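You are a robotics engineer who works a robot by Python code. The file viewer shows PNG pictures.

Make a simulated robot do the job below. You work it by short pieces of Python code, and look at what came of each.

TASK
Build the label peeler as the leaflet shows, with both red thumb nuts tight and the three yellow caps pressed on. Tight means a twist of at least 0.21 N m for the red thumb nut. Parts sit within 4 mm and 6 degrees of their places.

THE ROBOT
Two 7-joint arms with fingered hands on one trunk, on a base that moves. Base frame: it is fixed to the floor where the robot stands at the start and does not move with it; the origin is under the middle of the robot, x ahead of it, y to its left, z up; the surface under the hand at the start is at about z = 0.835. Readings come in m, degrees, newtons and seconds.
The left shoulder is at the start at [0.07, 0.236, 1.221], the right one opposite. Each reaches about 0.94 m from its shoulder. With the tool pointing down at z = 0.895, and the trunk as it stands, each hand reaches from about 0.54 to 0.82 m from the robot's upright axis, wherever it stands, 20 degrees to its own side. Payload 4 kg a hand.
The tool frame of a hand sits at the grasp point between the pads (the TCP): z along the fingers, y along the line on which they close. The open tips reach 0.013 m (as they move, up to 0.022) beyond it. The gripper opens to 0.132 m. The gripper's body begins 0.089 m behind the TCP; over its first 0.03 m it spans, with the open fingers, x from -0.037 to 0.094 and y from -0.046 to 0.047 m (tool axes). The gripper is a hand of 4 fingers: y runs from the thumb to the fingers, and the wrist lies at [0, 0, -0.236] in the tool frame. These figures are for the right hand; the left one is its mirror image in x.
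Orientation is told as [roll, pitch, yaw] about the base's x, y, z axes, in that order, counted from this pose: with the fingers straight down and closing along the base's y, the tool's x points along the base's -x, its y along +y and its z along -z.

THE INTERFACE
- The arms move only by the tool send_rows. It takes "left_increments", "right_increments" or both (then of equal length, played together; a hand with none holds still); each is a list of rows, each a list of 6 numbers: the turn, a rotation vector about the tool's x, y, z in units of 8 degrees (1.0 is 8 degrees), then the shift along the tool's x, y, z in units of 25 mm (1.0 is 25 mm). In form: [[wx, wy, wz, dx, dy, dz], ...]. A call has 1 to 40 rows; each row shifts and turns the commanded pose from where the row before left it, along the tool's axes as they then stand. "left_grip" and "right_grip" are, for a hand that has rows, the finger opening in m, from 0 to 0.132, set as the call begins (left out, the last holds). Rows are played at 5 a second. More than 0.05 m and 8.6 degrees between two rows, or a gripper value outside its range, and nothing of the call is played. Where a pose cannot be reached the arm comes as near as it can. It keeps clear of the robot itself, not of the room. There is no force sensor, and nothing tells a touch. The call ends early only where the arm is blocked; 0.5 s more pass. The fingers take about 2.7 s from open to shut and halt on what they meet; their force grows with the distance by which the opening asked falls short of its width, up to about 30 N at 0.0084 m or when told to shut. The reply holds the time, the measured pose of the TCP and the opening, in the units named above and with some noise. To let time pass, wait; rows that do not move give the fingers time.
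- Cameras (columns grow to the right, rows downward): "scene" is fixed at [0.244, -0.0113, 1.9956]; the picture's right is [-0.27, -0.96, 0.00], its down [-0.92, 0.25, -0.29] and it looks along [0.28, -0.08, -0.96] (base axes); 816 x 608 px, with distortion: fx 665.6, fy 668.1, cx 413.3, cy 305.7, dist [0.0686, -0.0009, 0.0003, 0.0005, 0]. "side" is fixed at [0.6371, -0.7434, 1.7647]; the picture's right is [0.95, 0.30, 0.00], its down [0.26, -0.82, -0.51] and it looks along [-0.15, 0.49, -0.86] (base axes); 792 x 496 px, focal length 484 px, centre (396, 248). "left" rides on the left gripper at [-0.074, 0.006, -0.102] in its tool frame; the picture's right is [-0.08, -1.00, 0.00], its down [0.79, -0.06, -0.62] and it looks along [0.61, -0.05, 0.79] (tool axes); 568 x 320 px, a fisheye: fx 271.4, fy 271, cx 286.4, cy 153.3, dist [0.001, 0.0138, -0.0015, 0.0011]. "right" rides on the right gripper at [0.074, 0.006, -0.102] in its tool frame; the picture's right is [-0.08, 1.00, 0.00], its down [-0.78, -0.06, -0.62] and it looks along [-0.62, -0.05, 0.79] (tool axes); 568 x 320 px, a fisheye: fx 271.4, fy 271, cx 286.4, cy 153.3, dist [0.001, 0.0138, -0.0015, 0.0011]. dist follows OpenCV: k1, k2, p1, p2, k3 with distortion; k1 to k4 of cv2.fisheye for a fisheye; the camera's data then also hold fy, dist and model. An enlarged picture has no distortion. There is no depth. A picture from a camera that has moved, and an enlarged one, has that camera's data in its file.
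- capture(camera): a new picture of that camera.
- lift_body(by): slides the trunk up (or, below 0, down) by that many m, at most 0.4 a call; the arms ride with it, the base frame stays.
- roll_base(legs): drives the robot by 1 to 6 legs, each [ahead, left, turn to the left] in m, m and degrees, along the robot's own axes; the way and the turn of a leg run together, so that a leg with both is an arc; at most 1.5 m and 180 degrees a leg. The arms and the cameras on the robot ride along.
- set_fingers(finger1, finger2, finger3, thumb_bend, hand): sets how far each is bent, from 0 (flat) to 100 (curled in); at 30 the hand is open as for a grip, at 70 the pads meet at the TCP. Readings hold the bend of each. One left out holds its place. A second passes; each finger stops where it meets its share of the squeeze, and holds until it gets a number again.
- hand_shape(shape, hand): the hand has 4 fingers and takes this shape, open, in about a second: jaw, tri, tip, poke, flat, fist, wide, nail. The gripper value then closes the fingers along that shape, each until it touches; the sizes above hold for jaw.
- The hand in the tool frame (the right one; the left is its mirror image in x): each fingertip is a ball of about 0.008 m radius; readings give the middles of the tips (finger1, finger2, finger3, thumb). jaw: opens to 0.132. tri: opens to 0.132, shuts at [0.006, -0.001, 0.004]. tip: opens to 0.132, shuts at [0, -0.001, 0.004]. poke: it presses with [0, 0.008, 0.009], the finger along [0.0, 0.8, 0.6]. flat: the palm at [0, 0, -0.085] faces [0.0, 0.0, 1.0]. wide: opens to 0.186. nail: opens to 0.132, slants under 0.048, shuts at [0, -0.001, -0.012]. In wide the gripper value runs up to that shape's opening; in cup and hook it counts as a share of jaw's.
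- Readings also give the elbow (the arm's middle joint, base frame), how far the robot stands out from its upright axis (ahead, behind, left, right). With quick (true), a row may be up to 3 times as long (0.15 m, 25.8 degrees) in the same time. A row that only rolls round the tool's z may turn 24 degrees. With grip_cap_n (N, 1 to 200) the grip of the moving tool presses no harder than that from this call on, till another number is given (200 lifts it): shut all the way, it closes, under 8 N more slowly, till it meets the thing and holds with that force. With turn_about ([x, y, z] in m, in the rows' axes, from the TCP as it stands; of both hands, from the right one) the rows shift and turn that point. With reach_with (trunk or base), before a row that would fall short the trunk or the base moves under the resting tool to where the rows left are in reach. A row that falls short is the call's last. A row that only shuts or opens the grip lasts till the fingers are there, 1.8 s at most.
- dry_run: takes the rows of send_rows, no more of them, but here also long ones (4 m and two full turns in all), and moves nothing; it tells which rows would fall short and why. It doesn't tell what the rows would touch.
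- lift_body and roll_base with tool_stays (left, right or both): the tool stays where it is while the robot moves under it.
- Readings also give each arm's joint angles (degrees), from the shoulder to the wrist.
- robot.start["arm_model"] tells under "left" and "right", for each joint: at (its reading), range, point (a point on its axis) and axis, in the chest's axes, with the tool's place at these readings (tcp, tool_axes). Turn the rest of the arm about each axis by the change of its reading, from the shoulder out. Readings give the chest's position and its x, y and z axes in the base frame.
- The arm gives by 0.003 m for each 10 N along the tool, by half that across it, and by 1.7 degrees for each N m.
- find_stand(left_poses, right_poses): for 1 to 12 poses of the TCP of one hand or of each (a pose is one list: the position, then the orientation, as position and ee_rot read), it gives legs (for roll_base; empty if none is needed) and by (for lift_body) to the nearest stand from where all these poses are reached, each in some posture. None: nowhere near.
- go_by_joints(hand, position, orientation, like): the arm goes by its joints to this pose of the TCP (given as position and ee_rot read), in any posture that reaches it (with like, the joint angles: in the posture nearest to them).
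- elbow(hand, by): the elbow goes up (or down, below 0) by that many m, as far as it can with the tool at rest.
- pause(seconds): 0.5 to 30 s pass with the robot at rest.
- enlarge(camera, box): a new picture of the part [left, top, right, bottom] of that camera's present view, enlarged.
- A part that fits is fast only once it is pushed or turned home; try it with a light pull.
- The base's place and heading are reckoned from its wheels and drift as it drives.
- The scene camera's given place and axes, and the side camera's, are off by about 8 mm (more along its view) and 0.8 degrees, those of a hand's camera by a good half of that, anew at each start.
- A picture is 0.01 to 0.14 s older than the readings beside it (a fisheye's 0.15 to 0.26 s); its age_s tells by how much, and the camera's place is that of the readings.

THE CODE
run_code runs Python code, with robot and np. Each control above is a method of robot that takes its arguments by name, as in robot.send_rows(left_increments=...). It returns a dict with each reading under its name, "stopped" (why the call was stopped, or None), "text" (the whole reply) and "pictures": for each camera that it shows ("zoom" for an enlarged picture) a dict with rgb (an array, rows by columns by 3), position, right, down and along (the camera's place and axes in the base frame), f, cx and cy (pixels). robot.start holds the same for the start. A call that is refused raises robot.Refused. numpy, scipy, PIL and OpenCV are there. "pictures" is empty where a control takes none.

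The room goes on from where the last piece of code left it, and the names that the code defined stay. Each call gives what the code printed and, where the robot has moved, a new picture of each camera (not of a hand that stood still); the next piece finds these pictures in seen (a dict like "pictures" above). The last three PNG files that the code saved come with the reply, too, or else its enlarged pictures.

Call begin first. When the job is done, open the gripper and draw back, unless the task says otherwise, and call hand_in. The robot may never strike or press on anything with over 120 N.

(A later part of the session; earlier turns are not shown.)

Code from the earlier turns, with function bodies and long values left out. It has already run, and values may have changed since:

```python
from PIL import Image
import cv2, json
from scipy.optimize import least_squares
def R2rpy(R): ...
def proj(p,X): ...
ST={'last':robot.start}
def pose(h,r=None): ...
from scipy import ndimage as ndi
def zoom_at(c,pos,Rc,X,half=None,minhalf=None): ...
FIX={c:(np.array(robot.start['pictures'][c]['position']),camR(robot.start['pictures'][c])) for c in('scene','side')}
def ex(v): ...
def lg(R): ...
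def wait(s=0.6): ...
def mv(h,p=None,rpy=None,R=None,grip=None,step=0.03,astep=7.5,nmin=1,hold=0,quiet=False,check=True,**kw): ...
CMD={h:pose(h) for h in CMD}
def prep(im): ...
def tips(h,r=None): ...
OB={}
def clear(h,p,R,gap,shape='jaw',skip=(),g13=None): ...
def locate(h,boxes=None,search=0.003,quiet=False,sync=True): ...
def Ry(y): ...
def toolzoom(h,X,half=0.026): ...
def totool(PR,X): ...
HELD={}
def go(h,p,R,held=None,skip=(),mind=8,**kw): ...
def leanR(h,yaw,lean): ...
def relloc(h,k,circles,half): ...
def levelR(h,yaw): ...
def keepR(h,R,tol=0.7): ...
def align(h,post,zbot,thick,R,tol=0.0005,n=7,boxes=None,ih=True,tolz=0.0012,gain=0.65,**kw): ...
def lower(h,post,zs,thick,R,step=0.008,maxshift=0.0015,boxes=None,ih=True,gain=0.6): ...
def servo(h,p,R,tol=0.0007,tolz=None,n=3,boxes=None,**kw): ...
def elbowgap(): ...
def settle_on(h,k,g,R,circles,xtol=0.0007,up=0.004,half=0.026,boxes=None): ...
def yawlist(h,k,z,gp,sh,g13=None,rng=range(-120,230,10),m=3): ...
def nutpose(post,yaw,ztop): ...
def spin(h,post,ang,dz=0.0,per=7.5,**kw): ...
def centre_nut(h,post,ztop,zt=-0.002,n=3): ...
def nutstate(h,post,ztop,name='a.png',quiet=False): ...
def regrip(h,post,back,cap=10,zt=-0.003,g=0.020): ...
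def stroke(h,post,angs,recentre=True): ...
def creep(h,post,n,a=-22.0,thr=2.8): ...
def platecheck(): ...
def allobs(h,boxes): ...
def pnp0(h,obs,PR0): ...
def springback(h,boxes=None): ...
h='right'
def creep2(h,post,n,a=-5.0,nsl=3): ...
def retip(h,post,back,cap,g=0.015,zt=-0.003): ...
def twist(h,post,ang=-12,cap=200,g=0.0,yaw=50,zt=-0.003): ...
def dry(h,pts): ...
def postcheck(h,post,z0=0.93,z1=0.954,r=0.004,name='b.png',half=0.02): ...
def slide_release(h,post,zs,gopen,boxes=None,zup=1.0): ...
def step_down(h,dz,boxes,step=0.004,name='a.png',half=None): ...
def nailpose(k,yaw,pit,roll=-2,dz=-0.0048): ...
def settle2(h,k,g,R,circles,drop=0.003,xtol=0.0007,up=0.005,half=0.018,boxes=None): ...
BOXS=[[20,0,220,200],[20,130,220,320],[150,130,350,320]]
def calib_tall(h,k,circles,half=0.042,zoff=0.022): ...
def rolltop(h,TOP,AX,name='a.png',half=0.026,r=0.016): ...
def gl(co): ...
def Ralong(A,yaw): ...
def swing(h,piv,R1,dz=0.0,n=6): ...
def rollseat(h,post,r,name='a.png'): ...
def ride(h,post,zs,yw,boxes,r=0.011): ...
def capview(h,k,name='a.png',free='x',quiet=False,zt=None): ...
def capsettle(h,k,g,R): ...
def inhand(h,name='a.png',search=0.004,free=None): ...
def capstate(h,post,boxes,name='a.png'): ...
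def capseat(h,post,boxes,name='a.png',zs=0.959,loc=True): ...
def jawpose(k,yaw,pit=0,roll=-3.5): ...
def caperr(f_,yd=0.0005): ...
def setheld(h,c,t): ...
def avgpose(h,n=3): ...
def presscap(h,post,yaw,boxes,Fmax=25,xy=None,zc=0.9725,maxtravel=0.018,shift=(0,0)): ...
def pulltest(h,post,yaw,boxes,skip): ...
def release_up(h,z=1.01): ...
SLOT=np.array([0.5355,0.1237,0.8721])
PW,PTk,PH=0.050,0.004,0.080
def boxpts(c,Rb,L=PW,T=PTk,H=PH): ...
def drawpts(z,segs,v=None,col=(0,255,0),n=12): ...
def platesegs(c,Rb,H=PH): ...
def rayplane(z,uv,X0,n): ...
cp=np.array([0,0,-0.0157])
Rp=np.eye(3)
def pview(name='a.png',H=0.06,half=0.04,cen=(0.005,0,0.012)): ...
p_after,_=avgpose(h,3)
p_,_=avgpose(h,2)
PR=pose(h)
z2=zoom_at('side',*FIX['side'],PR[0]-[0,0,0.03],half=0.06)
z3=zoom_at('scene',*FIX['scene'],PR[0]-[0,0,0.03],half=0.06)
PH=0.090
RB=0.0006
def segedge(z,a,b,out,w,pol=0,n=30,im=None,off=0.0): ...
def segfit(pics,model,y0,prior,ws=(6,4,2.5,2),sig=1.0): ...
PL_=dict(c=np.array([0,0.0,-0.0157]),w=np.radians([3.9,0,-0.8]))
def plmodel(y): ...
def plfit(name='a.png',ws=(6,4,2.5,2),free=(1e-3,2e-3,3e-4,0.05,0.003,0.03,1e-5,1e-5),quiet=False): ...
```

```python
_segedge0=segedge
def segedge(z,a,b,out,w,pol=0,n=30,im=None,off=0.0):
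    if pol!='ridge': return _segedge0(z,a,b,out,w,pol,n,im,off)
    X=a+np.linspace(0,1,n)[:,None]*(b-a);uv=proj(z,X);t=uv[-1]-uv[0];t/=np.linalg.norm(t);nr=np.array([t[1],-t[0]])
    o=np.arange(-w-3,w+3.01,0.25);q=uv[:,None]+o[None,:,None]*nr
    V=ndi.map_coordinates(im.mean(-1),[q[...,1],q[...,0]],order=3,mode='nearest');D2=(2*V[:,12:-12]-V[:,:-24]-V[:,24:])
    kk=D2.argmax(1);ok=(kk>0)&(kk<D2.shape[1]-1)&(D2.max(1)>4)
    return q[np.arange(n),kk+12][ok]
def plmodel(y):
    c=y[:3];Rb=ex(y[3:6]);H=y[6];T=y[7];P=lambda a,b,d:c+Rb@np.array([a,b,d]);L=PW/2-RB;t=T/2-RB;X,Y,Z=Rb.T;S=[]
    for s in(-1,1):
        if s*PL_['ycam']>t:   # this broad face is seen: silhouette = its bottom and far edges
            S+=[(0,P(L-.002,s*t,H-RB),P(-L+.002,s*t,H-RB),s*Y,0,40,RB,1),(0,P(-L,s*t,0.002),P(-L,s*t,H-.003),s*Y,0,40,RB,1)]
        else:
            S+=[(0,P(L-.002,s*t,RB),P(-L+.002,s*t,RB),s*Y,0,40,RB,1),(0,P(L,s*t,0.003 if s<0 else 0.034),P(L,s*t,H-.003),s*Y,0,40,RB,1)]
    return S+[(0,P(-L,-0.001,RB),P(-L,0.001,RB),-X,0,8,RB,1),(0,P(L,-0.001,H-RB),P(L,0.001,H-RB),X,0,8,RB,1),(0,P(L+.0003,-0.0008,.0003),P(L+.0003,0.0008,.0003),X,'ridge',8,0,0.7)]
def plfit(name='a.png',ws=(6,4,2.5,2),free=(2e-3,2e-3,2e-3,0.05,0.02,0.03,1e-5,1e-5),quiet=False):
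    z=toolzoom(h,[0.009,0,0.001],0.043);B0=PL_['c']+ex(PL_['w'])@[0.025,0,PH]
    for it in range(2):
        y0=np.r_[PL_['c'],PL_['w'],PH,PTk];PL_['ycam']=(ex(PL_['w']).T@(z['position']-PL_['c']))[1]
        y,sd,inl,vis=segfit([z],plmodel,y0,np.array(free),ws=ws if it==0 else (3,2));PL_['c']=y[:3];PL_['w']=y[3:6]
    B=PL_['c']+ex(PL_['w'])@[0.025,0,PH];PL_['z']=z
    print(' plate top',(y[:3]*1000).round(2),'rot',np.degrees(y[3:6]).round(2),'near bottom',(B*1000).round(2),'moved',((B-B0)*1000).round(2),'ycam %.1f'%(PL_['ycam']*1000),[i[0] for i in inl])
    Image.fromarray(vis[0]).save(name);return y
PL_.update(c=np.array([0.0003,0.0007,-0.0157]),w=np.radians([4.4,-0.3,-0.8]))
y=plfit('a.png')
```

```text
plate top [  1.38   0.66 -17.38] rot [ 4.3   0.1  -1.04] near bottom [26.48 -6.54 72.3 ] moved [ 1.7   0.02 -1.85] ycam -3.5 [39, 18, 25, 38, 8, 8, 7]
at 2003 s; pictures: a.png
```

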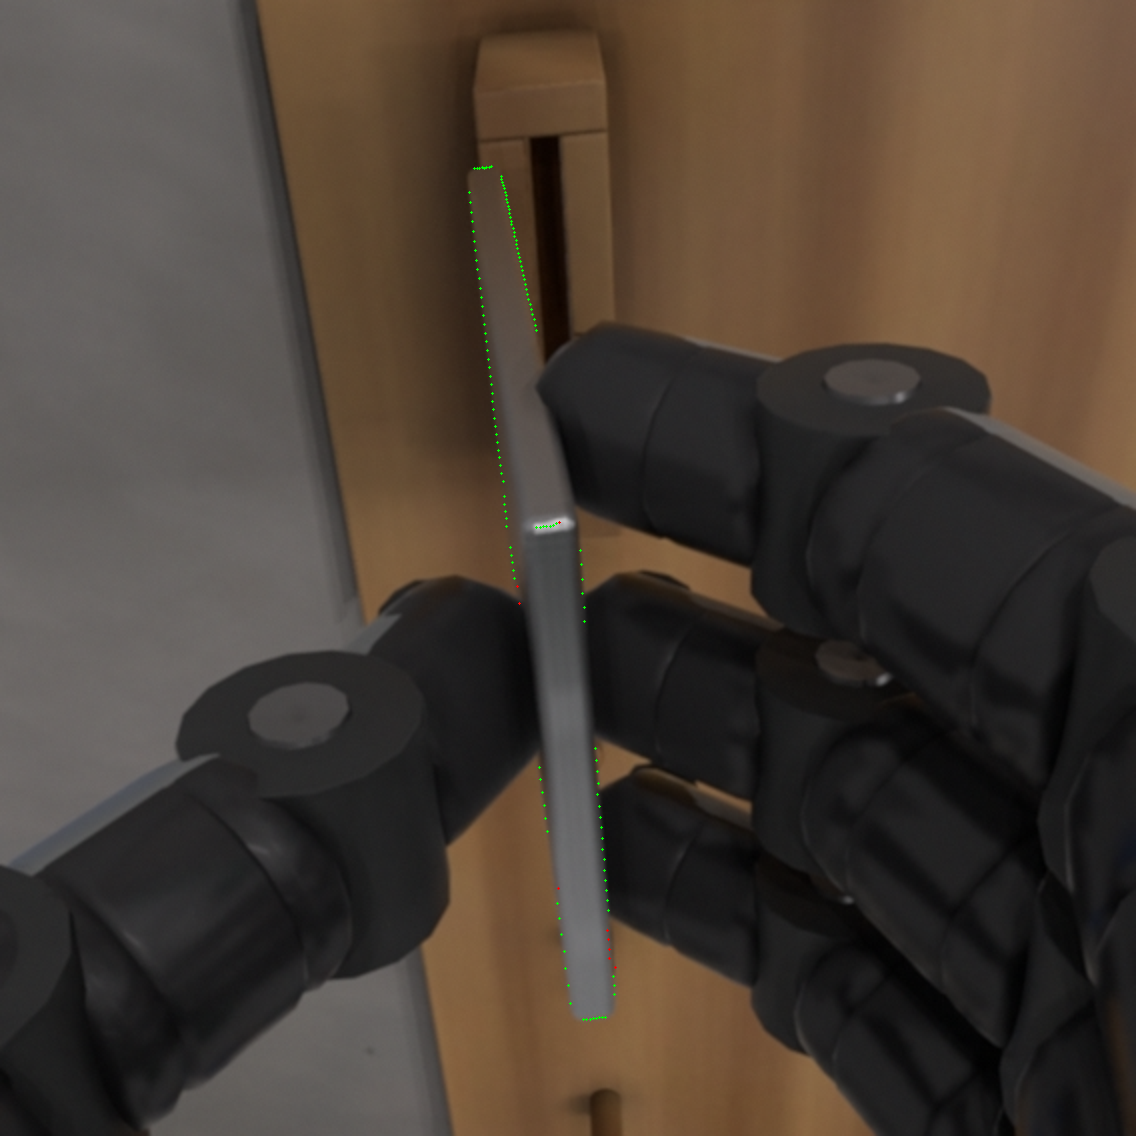

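```python
for k_ in [k_ for k_ in OB if k_.startswith('peel')]: del OB[k_]
HELD[h]=dict(k='plate',c=np.zeros(3),n=np.array([0,0,1.]));HP=(0.027,0.076,0)
R=Ry(80.8)
W=[np.array([0.596,-0.507,1.03]),np.array([0.555,-0.30,1.075]),np.array([0.53,-0.07,1.075]),np.array([0.5355,0.1237,1.075]),np.array([0.5355,0.1237,1.0])]
print(dry(h,[(w_,R) for w_ in W]))
mv(h,W[0],R=R,step=0.012,quiet=True)
go(h,W[1],R,held=HP,step=0.015);plfit('b.png')
go(h,W[2],R,held=HP,step=0.015)
go(h,W[3],R,held=HP,step=0.015);plfit()
```

```text
every row is in reach
go right [0.5541, -0.2987, 1.0746] [-0.1, 0.0, 80.8] gap 0.0001 q [129, 56, -124, 131, -77, 16, -14] elb [0.3764, -0.5227, 1.4446] clear (np.float64(79.0), 'held-hold0')
 plate top [  1.23   0.9  -17.4 ] rot [ 5.21  0.17 -1.23] near bottom [26.4  -7.8  72.13] moved [-0.08 -1.27 -0.17] ycam -4.8 [37, 24, 23, 28, 8, 8, 8]
go right [0.5303, -0.072, 1.0771] [-0.1, 0.1, 80.8] gap 0.0001 q [121, 20, -108, 130, -66, 18, 25] elb [0.5061, -0.3447, 1.4904] clear (np.float64(30.2), 'held-nutR')
go right [0.5328, 0.1255, 1.0732] [0.6, -0.3, 80.8] gap 0.0002 q [118, -11, -103, 102, -65, 24, 30] elb [0.5237, -0.1562, 1.4724] clear (np.float64(37.6), 'held-capP1')
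 plate top [  1.21   0.65 -17.36] rot [ 5.22  0.49 -1.9 ] near bottom [26.84 -8.37 72.01] moved [ 0.44 -0.56 -0.12] ycam -3.7 [29, 17, 32, 29, 8, 8, 8]
at 2017 s; pictures: scene, right, side, b.png, a.png
```

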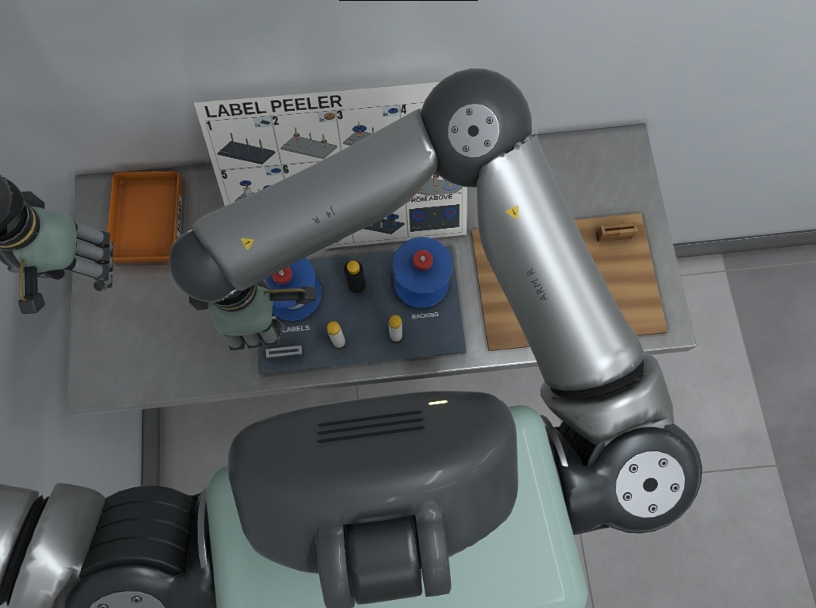

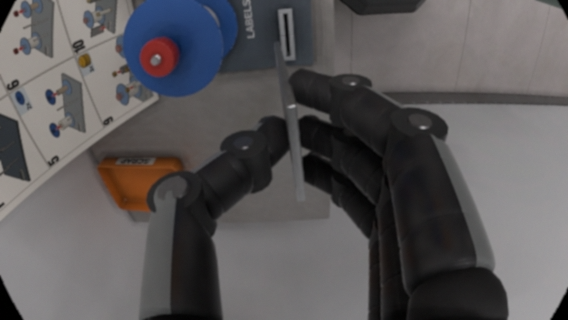

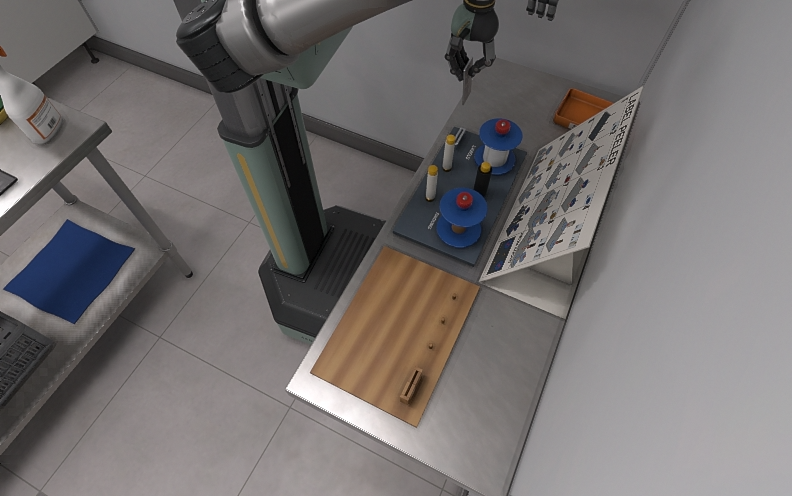

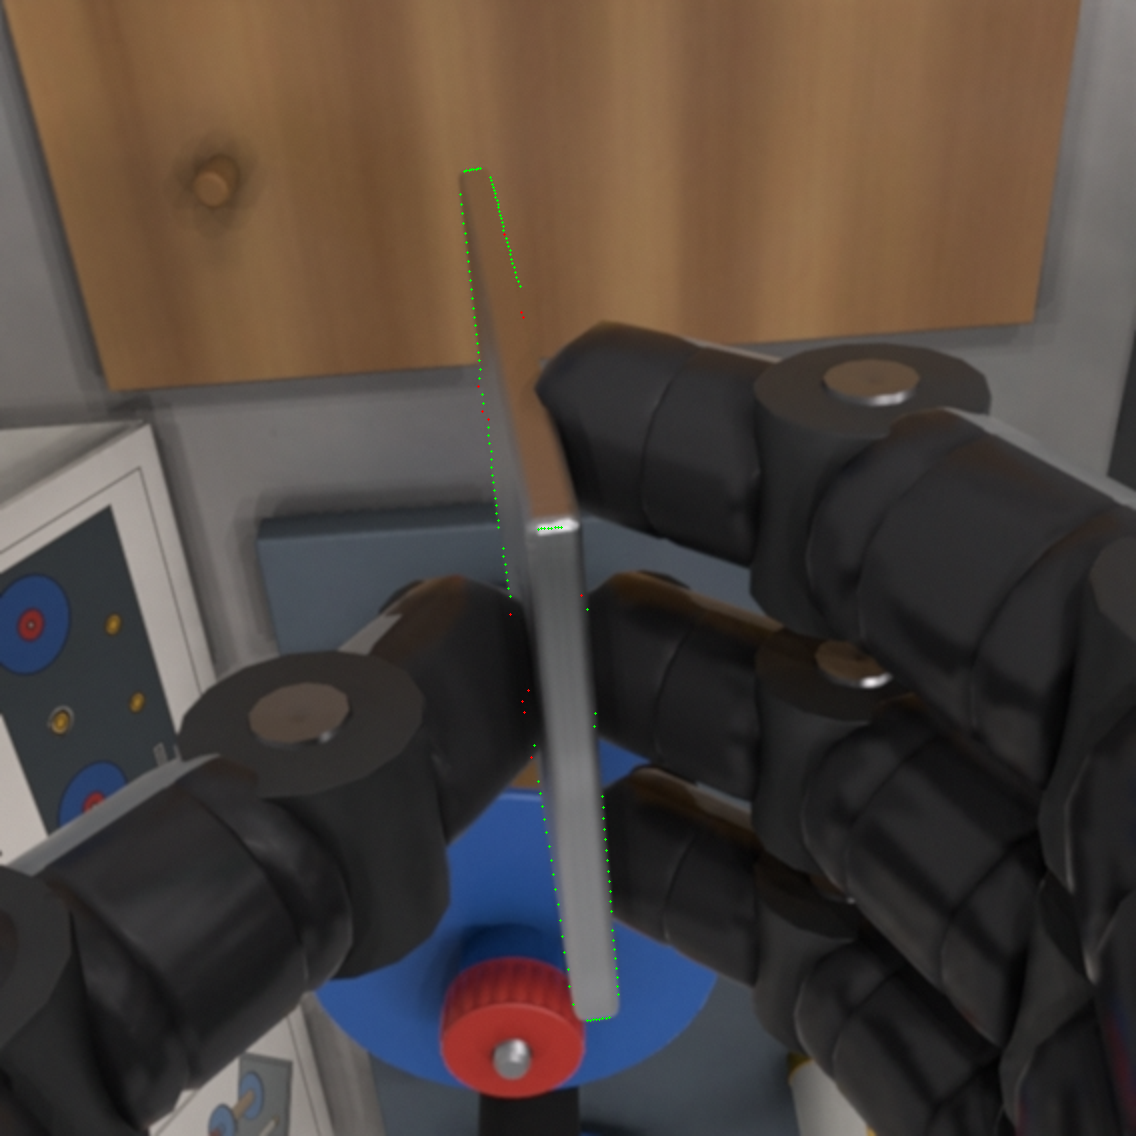

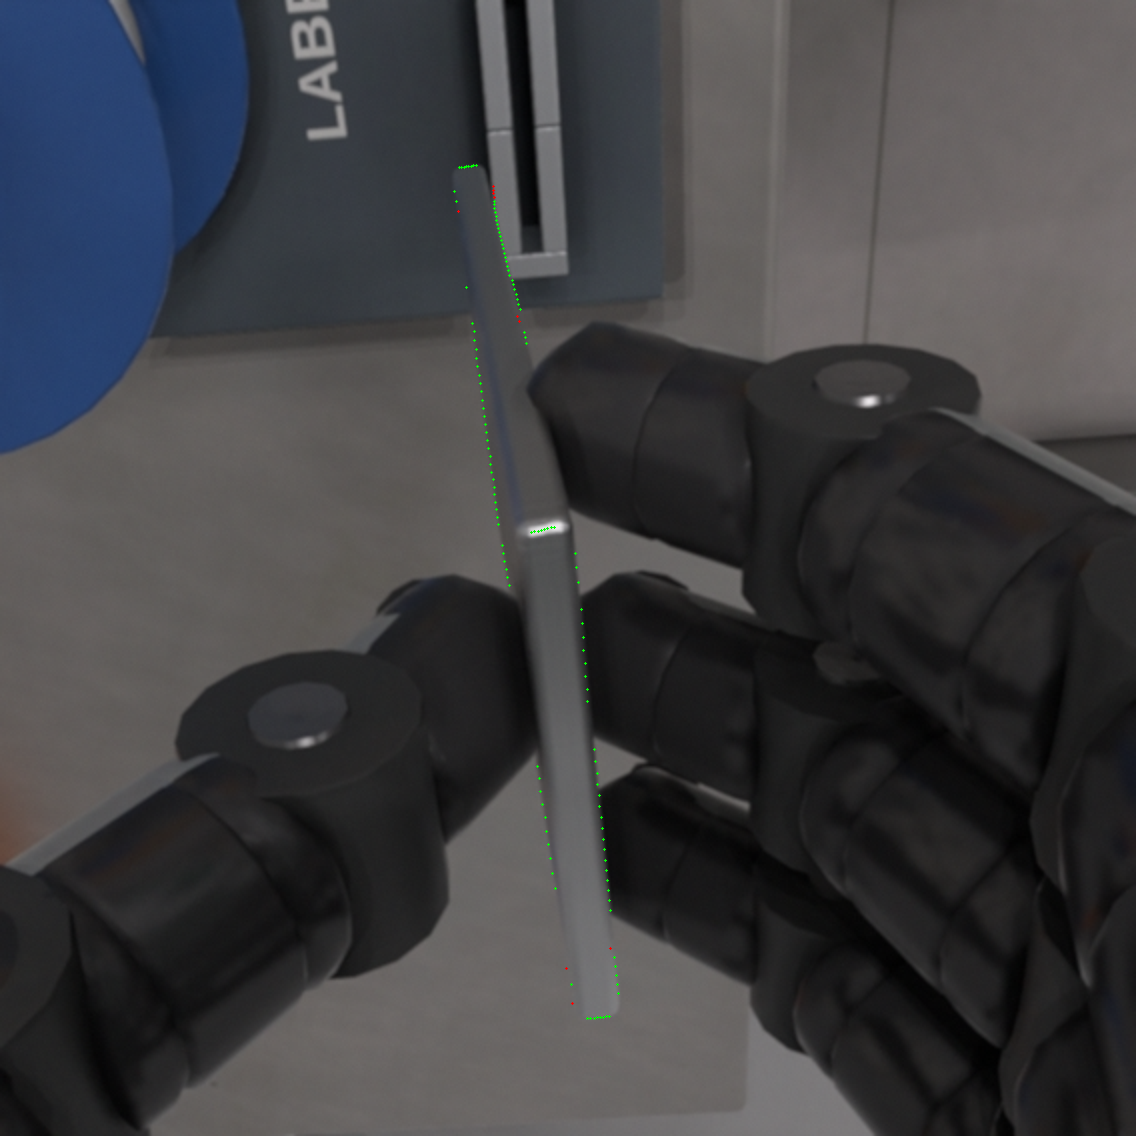

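```python
RS=Ry(80.8)
def pltarget(N,th,roll=0.0,yaw=0.0):
    """hand pose that puts the near bottom corner at N (slot frame, z down) with in-plane tilt th"""
    Rpl=RS@ex([0,0,np.radians(yaw)])@ex([np.radians(roll),0,0])@ex([0,np.radians(th),0]);Rh=Rpl@ex(PL_['w']).T
    B=PL_['c']+ex(PL_['w'])@[0.025,0,PH];return SLOT+RS@np.array(N)-Rh@B,Rh
def plstate(PR):
    Rpl=RS.T@PR[1]@ex(PL_['w']);B=PL_['c']+ex(PL_['w'])@[0.025,0,PH];N=RS.T@(PR[0]+PR[1]@B-SLOT);Fc=N-Rpl@[0.05,0,0]
    print('  near corner',(N*1000).round(2),'far',(Fc*1000).round(2),'rot',np.degrees(lg(Rpl)).round(2));return N,Rpl
PL_['w'][2]=np.radians(-1.4)
for N_,th in(([0.022,0,-0.02],-4),([0.022,0,0.003],-4),([0.025,0,0.020],0)):
    p,R=pltarget(N_,th);print(p,R2rpy(R).round(1),clear(h,p,R,0.002,'jaw'),clear(h,p,R,0.016,'jaw'))
p,R=pltarget([0.022,0,-0.06],-4);go(h,p,R,held=HP,step=0.012)
p,R=pltarget([0.022,0,-0.02],-4);go(h,p,R,held=HP,step=0.008)
PR=locate(h,BOXS);plfit(ws=(8,5,3,2));plstate(PR)
def blocksegs(c,Rb):
    P=lambda a,b:c+Rb@np.array([a,b,0])/1000
    return [(P(30.3,s*7.3),P(-30.3,s*7.3)) for s in(-1,1)]+[(P(25.3,s*2.3),P(-25.3,s*2.3)) for s in(-1,1)]+[(P(x_,-7.3),P(x_,7.3)) for x_ in(30.3,25.3,-25.3,-30.3)]
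z=toolzoom(h,totool(PR,SLOT+RS@[0.008,0,0]),0.03)
Image.fromarray(drawpts(z,blocksegs(totool(PR,SLOT),PR[1].T@RS),n=5)).resize((1136,1136),Image.BICUBIC).save('b.png')
```

```text
[0.5345 0.1231 0.9664] [ 5.3 -4.4 79.4] (np.float64(33.1), 'dL2') (np.float64(29.6), 'dL2')
[0.5345 0.1231 0.9434] [ 5.3 -4.4 79.4] (np.float64(18.5), 'dL2') (np.float64(14.6), 'dL2')
[0.5348 0.1252 0.9248] [ 5.2 -0.4 79.4] (np.float64(9.8), 'dL2') (np.float64(7.1), 'dL2')
go right [0.5344, 0.1221, 1.0095] [5.1, -4.4, 79.5] gap 0.0002 q [109, -8, -108, 102, -59, 16, 29] elb [0.548, -0.18, 1.4256] clear (np.float64(31.0), 'held-dL2')
go right [0.536, 0.1244, 0.9668] [5.2, -4.4, 79.6] gap 0.0002 q [105, -10, -112, 100, -56, 13, 27] elb [0.5548, -0.1671, 1.399] clear (np.float64(30.7), 'held-dL2')
 loc right 2 [0.536  0.1237 0.9668] [ 5.2  -4.4  79.54] -cmd [ 0.  -0.7  0. ] -meas [ 0.  -0.7  0. ] sd [0.6  0.46 0.42]
 plate top [  1.26   0.68 -17.4 ] rot [ 5.4   0.45 -1.79] near bottom [26.81 -8.57 71.97] moved [-0.07 -0.43 -0.05] ycam -4.2 [40, 17, 33, 31, 8, 7, 8]
  near corner [ 21.09  -2.05 -20.42] far [-28.79  -1.57 -23.93] rot [ 0.31 -4.03 -0.55]
at 2021 s; pictures: scene, right, side, a.png, b.png
```

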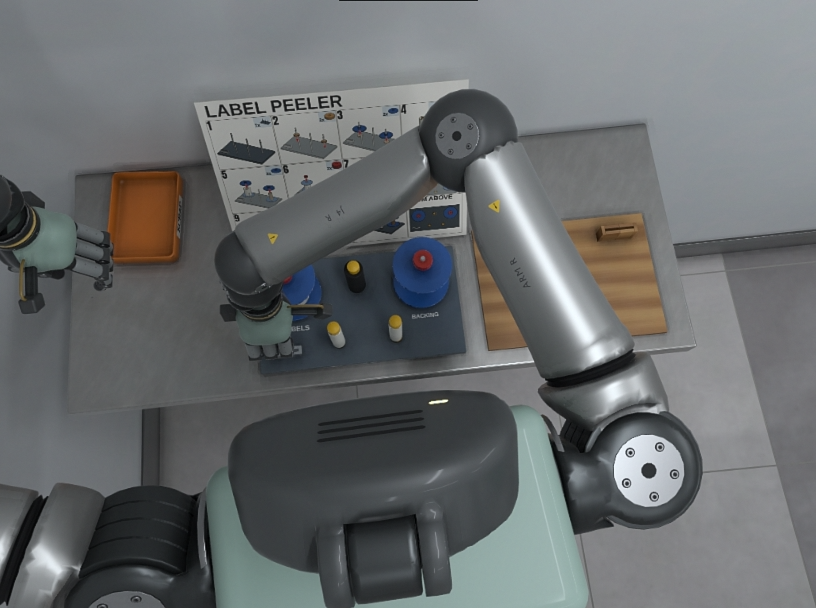

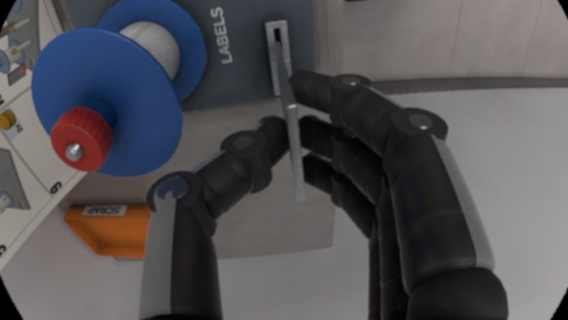

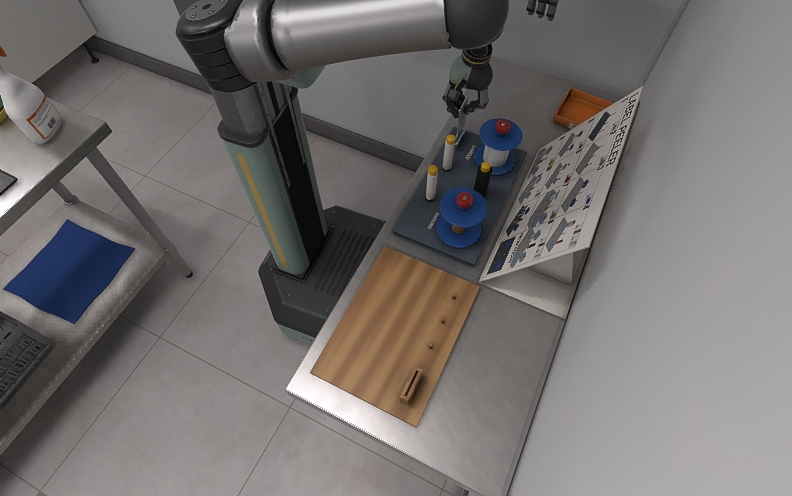

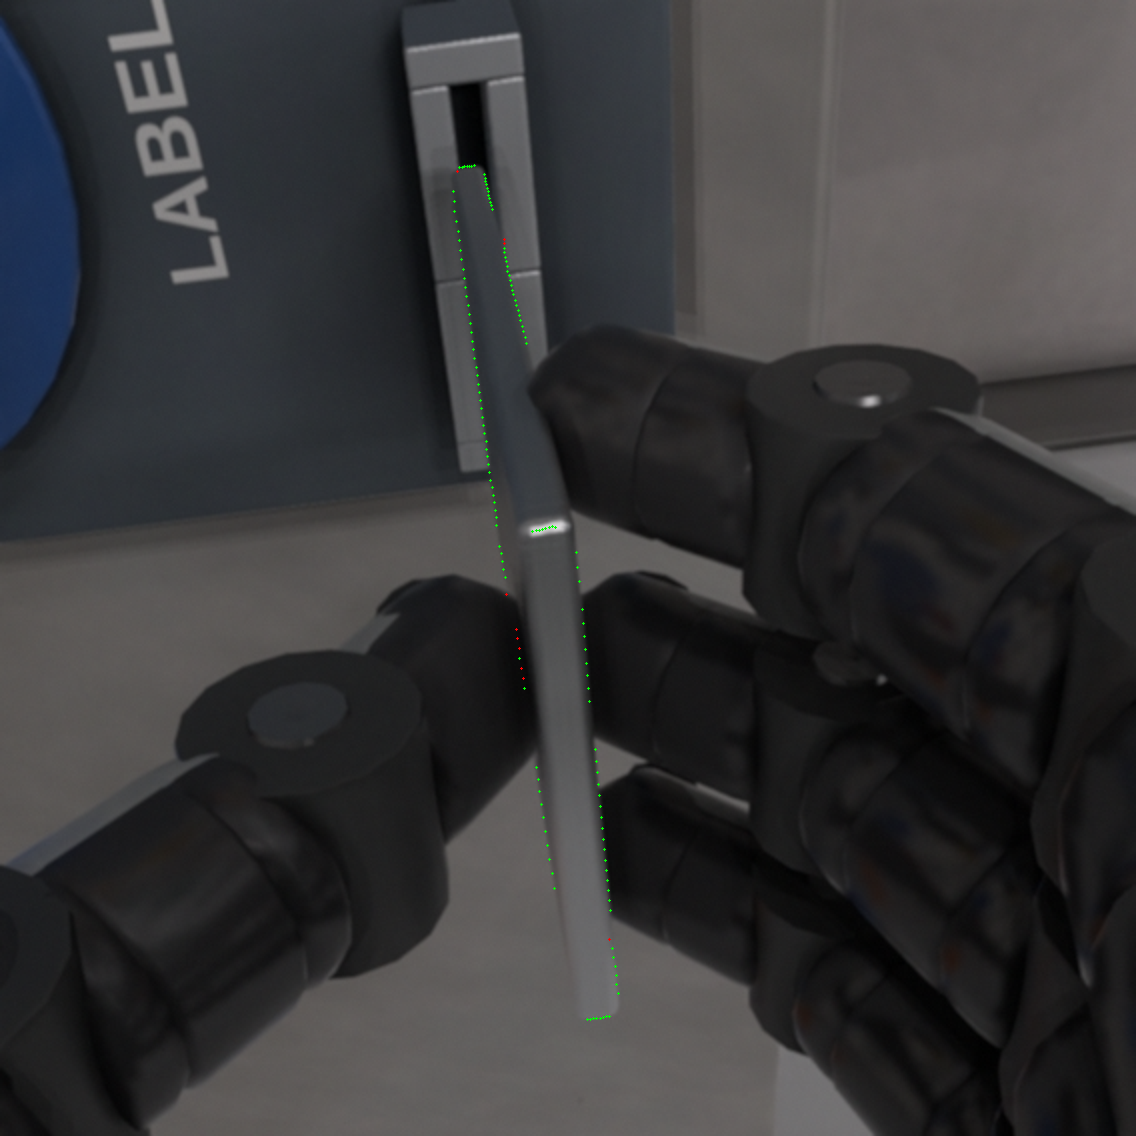

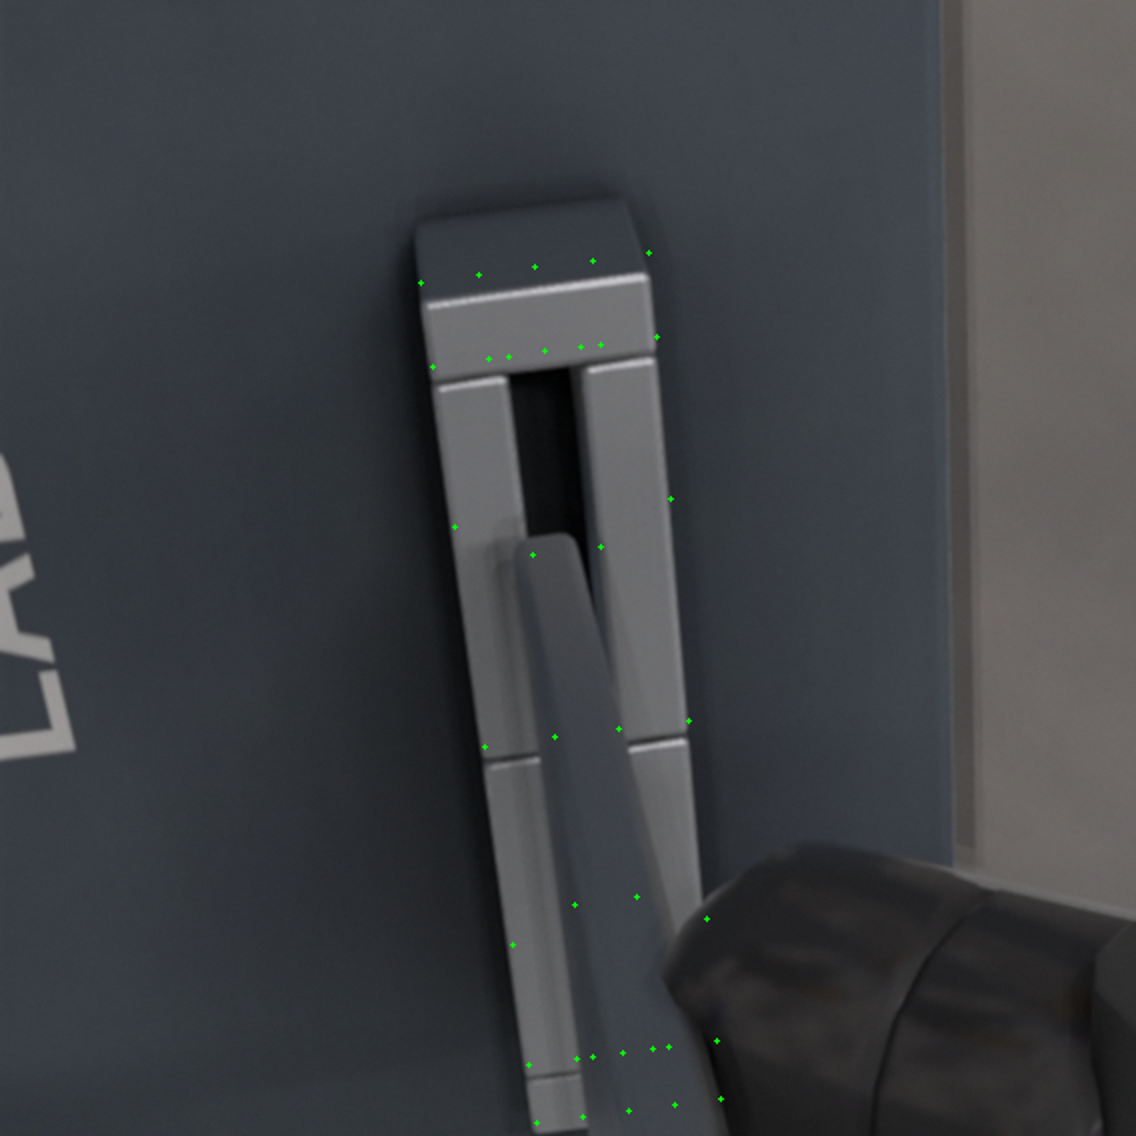

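```python
_segedge1=segedge
def segedge(z,a,b,out,w,pol=0,n=30,im=None,off=0.0):
    if pol=='valley': return _segedge1(z,a,b,out,w,'ridge',n,-im,off)
    return _segedge1(z,a,b,out,w,pol,n,im,off)
BK=dict(W=0.0146,L=0.0606,w=0.0046)
def blockfit(name='b.png',ws=(12,6,3,2),dims=1e-6,inner=0.012,sync=True):
    P0=pose(h);c0=totool(P0,SLOT)+P0[1].T@BK.get('off',np.zeros(3));R0_=P0[1].T@RS
    z=toolzoom(h,c0+R0_@[0.002,0,0],0.033)
    def model(y):
        c=c0+y[:3];Rb=R0_@ex(y[3:6]);W,L,w=y[6:9];P=lambda a,b,d=0:c+Rb@np.array([a,b,d]);X,Y,Z=Rb.T;l=L/2-0.005
        S=[(0,P(L/2-.001,-W/2),P(-L/2+.001,-W/2),-Y,-1,60,0,1),(0,P(L/2-.001,W/2),P(-0.004,W/2),Y,-1,40,0,1),
           (0,P(L/2,-W/2+.001),P(L/2,W/2-.001),X,-1,20,0,1),(0,P(-L/2,-W/2+.0005),P(-L/2,-W/2+.003),-X,-1,6,0,1)]
        for s in(-1,1):
            S+=[(0,P(l,s*(W/2-.0006)),P(l,s*.003),X,'valley',8,0,1),(0,P(0,s*(W/2-.0006)),P(0,s*.0045),X,'valley',6,0,1)]
            if inner is not None: S+=[(0,P(l-.0008,s*w/2),P(inner,s*w/2),s*Y,1,12,0,1)]
        return S+[(0,P(-l,-W/2+.0005),P(-l,-W/2+.003),X,'valley',6,0,1)]
    y,sd,inl,vis=segfit([z],model,np.r_[np.zeros(6),BK['W'],BK['L'],BK['w']],np.array([2e-3,2e-3,1e-3,.002,.002,.01,dims,dims,dims]),ws=ws)
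    Rh=RS@(R0_@ex(y[3:6])).T;PR=(SLOT-Rh@(c0+y[:3]),Rh)
    print(' block: hand-meas',((PR[0]-P0[0])*1000).round(2),'hand-cmd',((PR[0]-CMD[h][0])*1000).round(2),'rot',np.degrees(y[3:6]).round(2),'dims',(y[6:]*1000).round(2),'sd',(sd[:3]*1000).round(2),[i[0] for i in inl])
    Image.fromarray(vis[0]).save(name);ST[h]=PR;BK['y']=y;BK['z']=z
    if sync: CMD[h]=PR
    return PR
PR=blockfit(dims=3e-4);plstate(PR)
```

```text
block: hand-meas [-0.39 -4.    5.88] hand-cmd [-0.41 -3.35  5.86] rot [ 0.14 -0.05  0.08] dims [15.23 62.22  4.95] sd [0.36 0.06 1.09] [60, 38, 19, 6, 8, 6, 9, 8, 6, 10, 6]
  near corner [ 24.52  -2.05 -26.3 ] far [-25.36  -1.46 -29.77] rot [ 0.17 -3.99 -0.68]
at 2021 s; pictures: b.png
```

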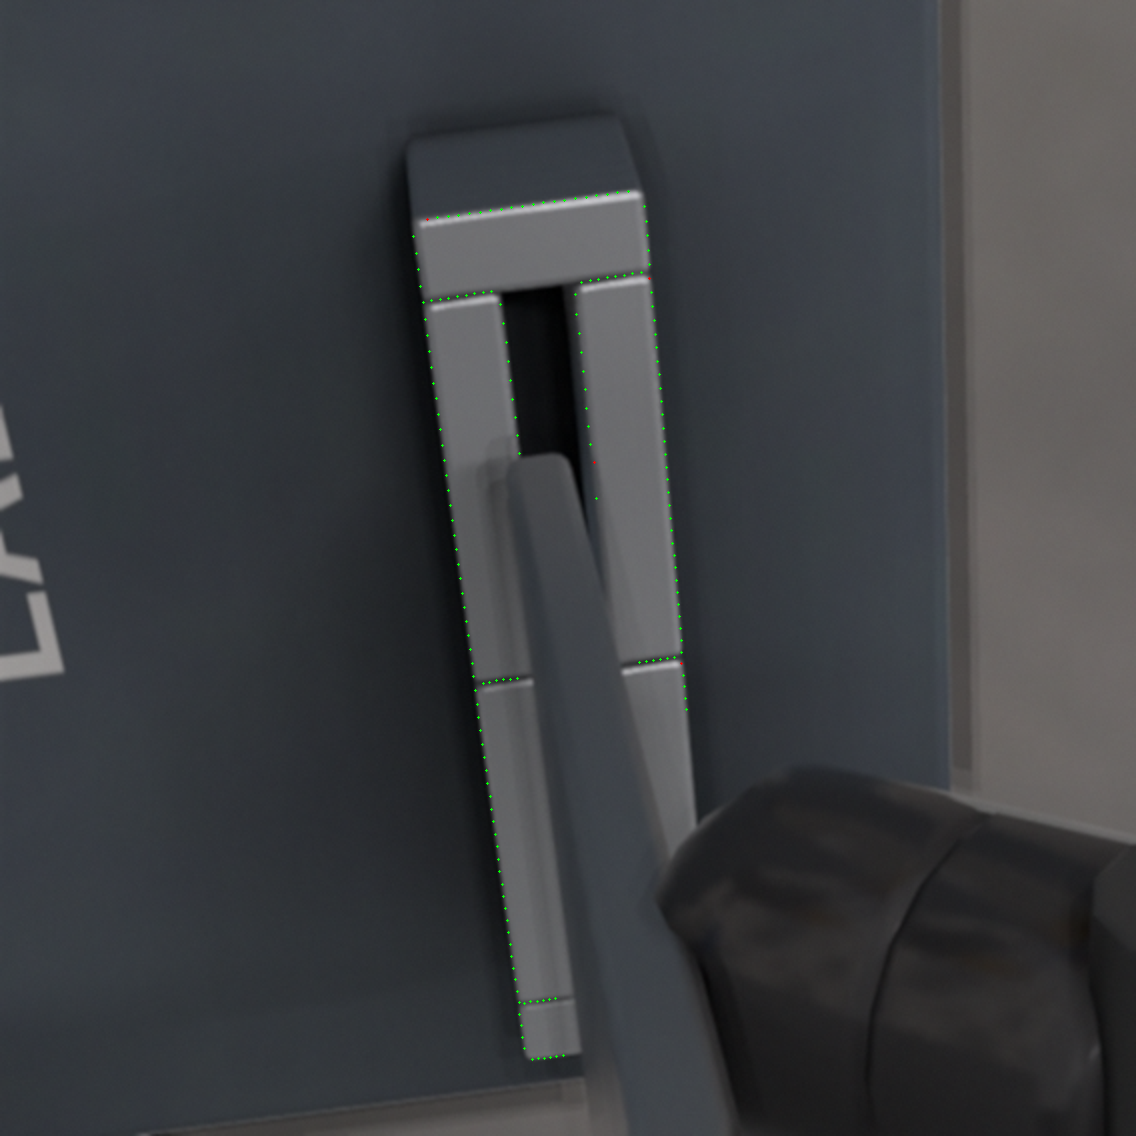

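```python
BK.update(W=0.0148,L=0.0606,w=0.0048)
PR=blockfit();plstate(PR)
p,R=pltarget([0.022,0,-0.006],-4);R=keepR(h,R,0.9)
def pltarget_keep(N,R): return SLOT+RS@np.array(N)-R@(PL_['c']+ex(PL_['w'])@[0.025,0,PH])
mv(h,pltarget_keep([0.022,0,-0.006],R),R=R,step=0.004,quiet=True);wait()
PR=blockfit(inner=0.019);plfit();plstate(PR)
```

```text
block: hand-meas [-0.35 -1.75  0.44] hand-cmd [ 0.04  2.26 -5.43] rot [ 0.06 -0.04  0.1 ] dims [14.8 60.6  4.8] sd [0.04 0.01 0.14] [60, 39, 13, 6, 3, 6, 9, 3, 6, 10, 6]
  near corner [ 22.27  -1.85 -20.86] far [-27.61  -1.24 -24.35] rot [ 0.25 -4.   -0.7 ]
 block: hand-meas [-0.81 -0.86  0.55] hand-cmd [ 0.32 -0.97 -0.53] rot [ 0.05 -0.    0.08] dims [14.8 60.6  4.8] sd [0.04 0.01 0.12] [60, 39, 14, 6, 3, 6, 9, 2, 6, 6, 1]
 plate top [  1.32   0.7  -17.48] rot [ 5.62  0.45 -1.65] near bottom [26.88 -8.84 71.86] moved [ 0.07 -0.26 -0.11] ycam -4.7 [27, 14, 34, 34, 8, 8, 8]
  near corner [22.95 -0.75 -5.54] far [-26.93  -0.27  -9.04] rot [ 0.48 -4.02 -0.53]
at 2023 s; pictures: scene, right, side, b.png, a.png
```

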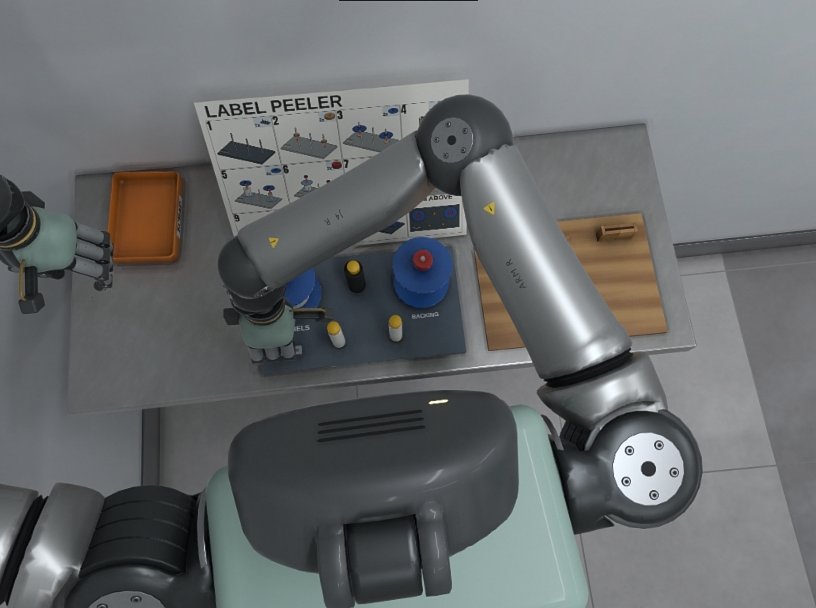

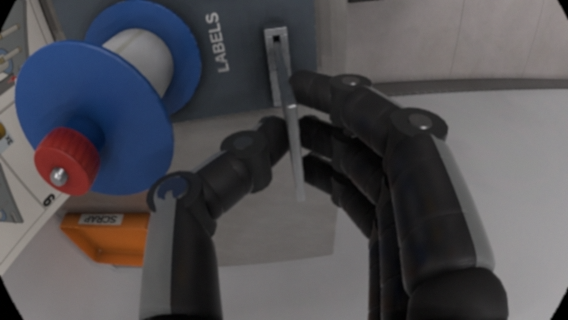

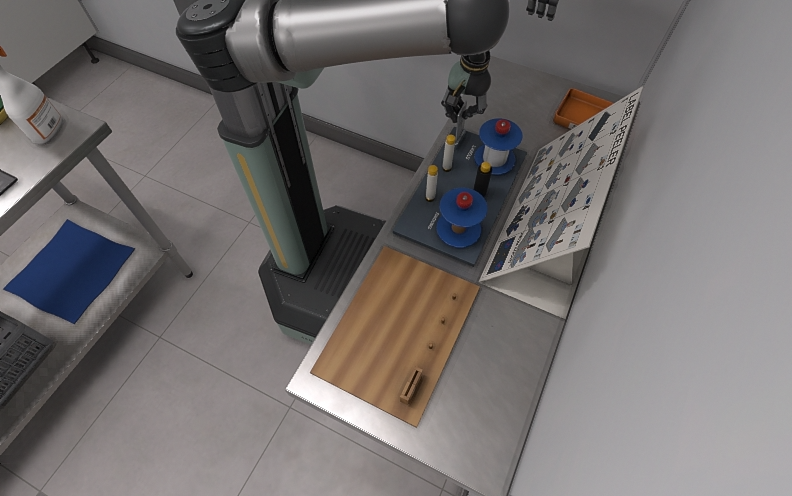

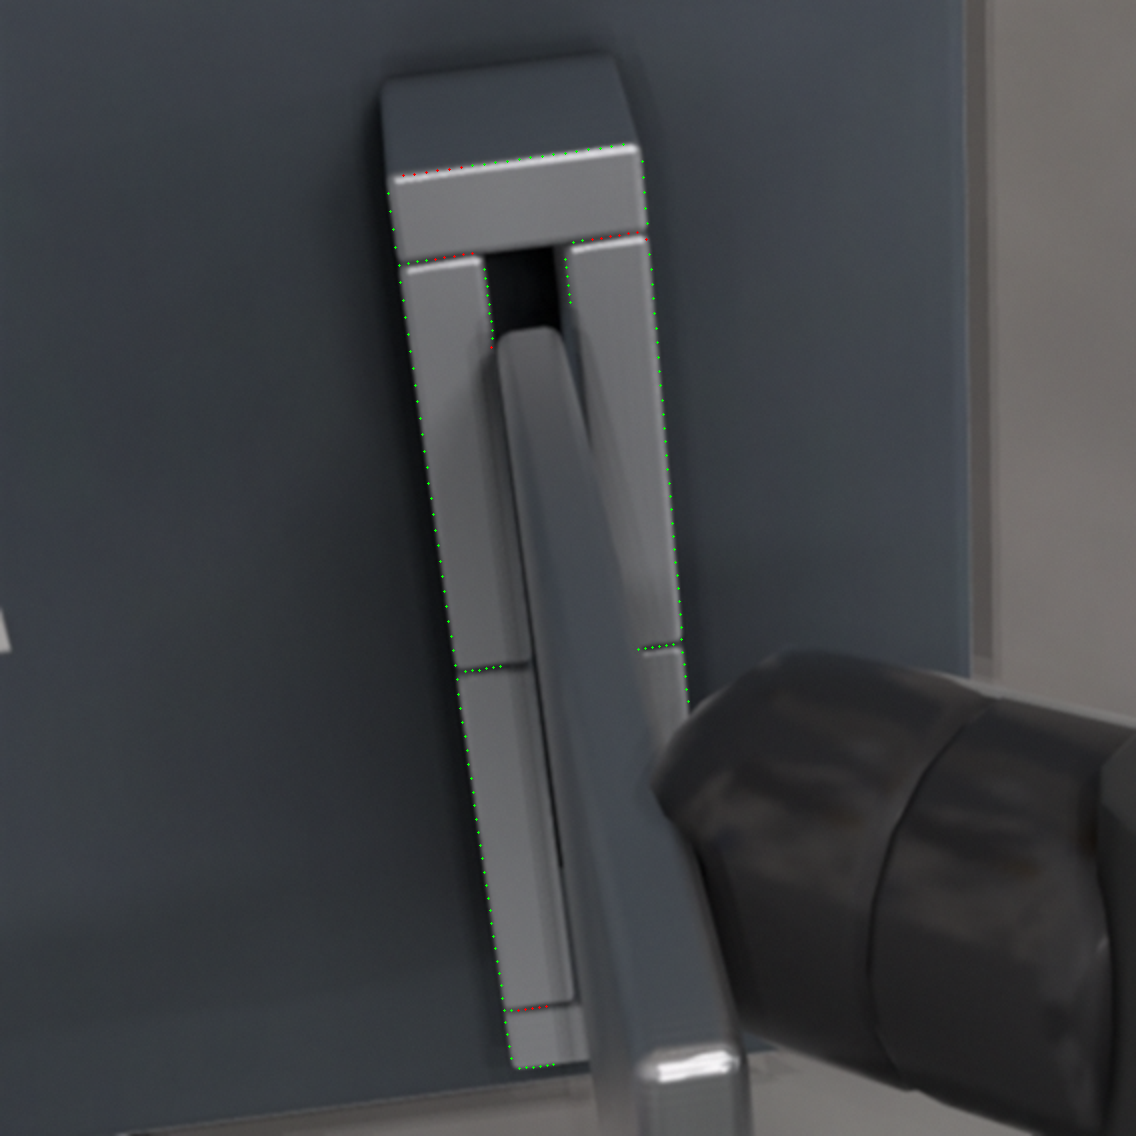

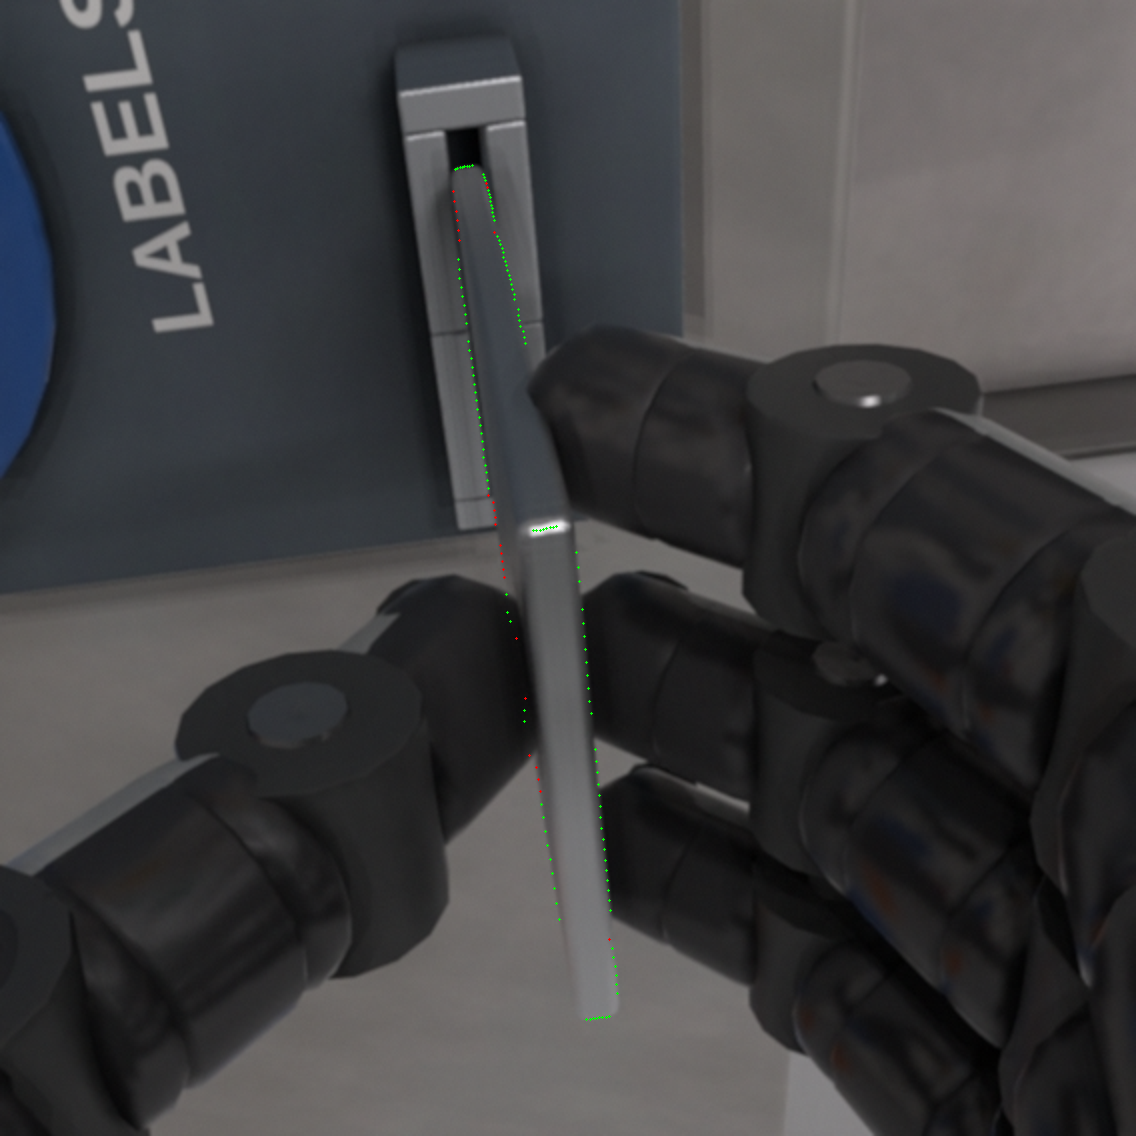

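```python
PL_.update(c=np.array([1.26,0.68,-17.4])/1000,w=np.radians([5.4,0.45,-1.75]))
def cornerview(name='a.png'):
    B=PL_['c']+ex(PL_['w'])@[0.025,0,PH];z=toolzoom(h,B,0.012);Rb=ex(PL_['w'])
    segs=[(B+Rb@[0,s*0.002,0],B+Rb@[0,s*0.002,-0.03]) for s in(-1,1)]+[(B+Rb@[0,-0.002,0],B+Rb@[0,0.002,0])]
    v=drawpts(z,segs,n=4);Image.fromarray(v[134:434,134:434]).resize((900,900),Image.BICUBIC).save(name);return z
p,R=pltarget([0.022,0,-0.003],-4);mv(h,p,R=R,step=0.002,quiet=True);wait()
for i in range(5):
    PR=blockfit(inner=None);N,_=plstate(PR)
    if abs(N[1])<0.00025 and abs(N[2]+0.0016)<0.0008 and abs(N[0]-0.022)<0.0012: break
    tg=pltarget_keep([0.022,0,-0.0016],CMD[h][1]);mv(h,CMD[h][0]+0.7*(tg-CMD[h][0]),step=0.002,quiet=True);wait()
PR=blockfit(inner=None);N,_=plstate(PR);z=cornerview()
```

```text
block: hand-meas [-1.4  -0.9   0.94] hand-cmd [-0.58 -0.13 -0.74] rot [ 0.05 -0.02  0.01] dims [14.8 60.6  4.8] sd [0.04 0.01 0.12] [60, 38, 13, 6, 2, 6, 2, 5, 3]
  near corner [22.33  0.99 -2.28] far [-27.55   0.63  -5.7 ] rot [-0.21 -3.92  0.42]
 block: hand-meas [-0.76 -0.85  0.88] hand-cmd [-0.58  1.14  0.32] rot [ 0.05 -0.02  0.01] dims [14.8 60.6  4.8] sd [0.04 0.01 0.12] [60, 40, 13, 6, 2, 6, 2, 5, 2]
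  near corner [21.06  1.04 -2.12] far [-28.82   0.67  -5.54] rot [-0.2  -3.93  0.41]
 block: hand-meas [-0.94 -1.74  0.38] hand-cmd [ 0.   -0.12  0.06] rot [ 0.05 -0.02  0.  ] dims [14.8 60.6  4.8] sd [0.04 0.01 0.12] [60, 38, 13, 6, 2, 6, 3, 6, 2]
  near corner [21.85  0.3  -1.82] far [-28.03  -0.07  -5.24] rot [-0.21 -3.92  0.42]
 block: hand-meas [-1.02 -1.73  0.34] hand-cmd [-0.27  0.24  0.31] rot [ 0.05 -0.01  0.02] dims [14.8 60.6  4.8] sd [0.04 0.01 0.12] [60, 38, 13, 6, 3, 6, 3, 5, 2]
  near corner [21.74  0.38 -1.97] far [-28.14   0.03  -5.4 ] rot [-0.21 -3.94  0.4 ]
 block: hand-meas [-0.33 -1.82  1.71] hand-cmd [0.66 0.14 0.33] rot [ 0.07 -0.01  0.  ] dims [14.8 60.6  4.8] sd [0.04 0.01 0.12] [60, 39, 12, 6, 2, 6, 3, 6, 2]
  near corner [21.68 -0.48 -2.05] far [-28.2   -0.85  -5.48] rot [-0.23 -3.93  0.42]
 block: hand-meas [-0.86 -0.54  0.21] hand-cmd [-0.07 -0.45  0.41] rot [ 0.06 -0.01  0.01] dims [14.8 60.6  4.8] sd [0.04 0.01 0.12] [60, 37, 14, 6, 3, 6, 2, 6, 2]
  near corner [22.36 -0.17 -2.14] far [-27.52  -0.53  -5.57] rot [-0.22 -3.93  0.41]
at 2030 s; pictures: scene, right, side, b.png, a.png
```

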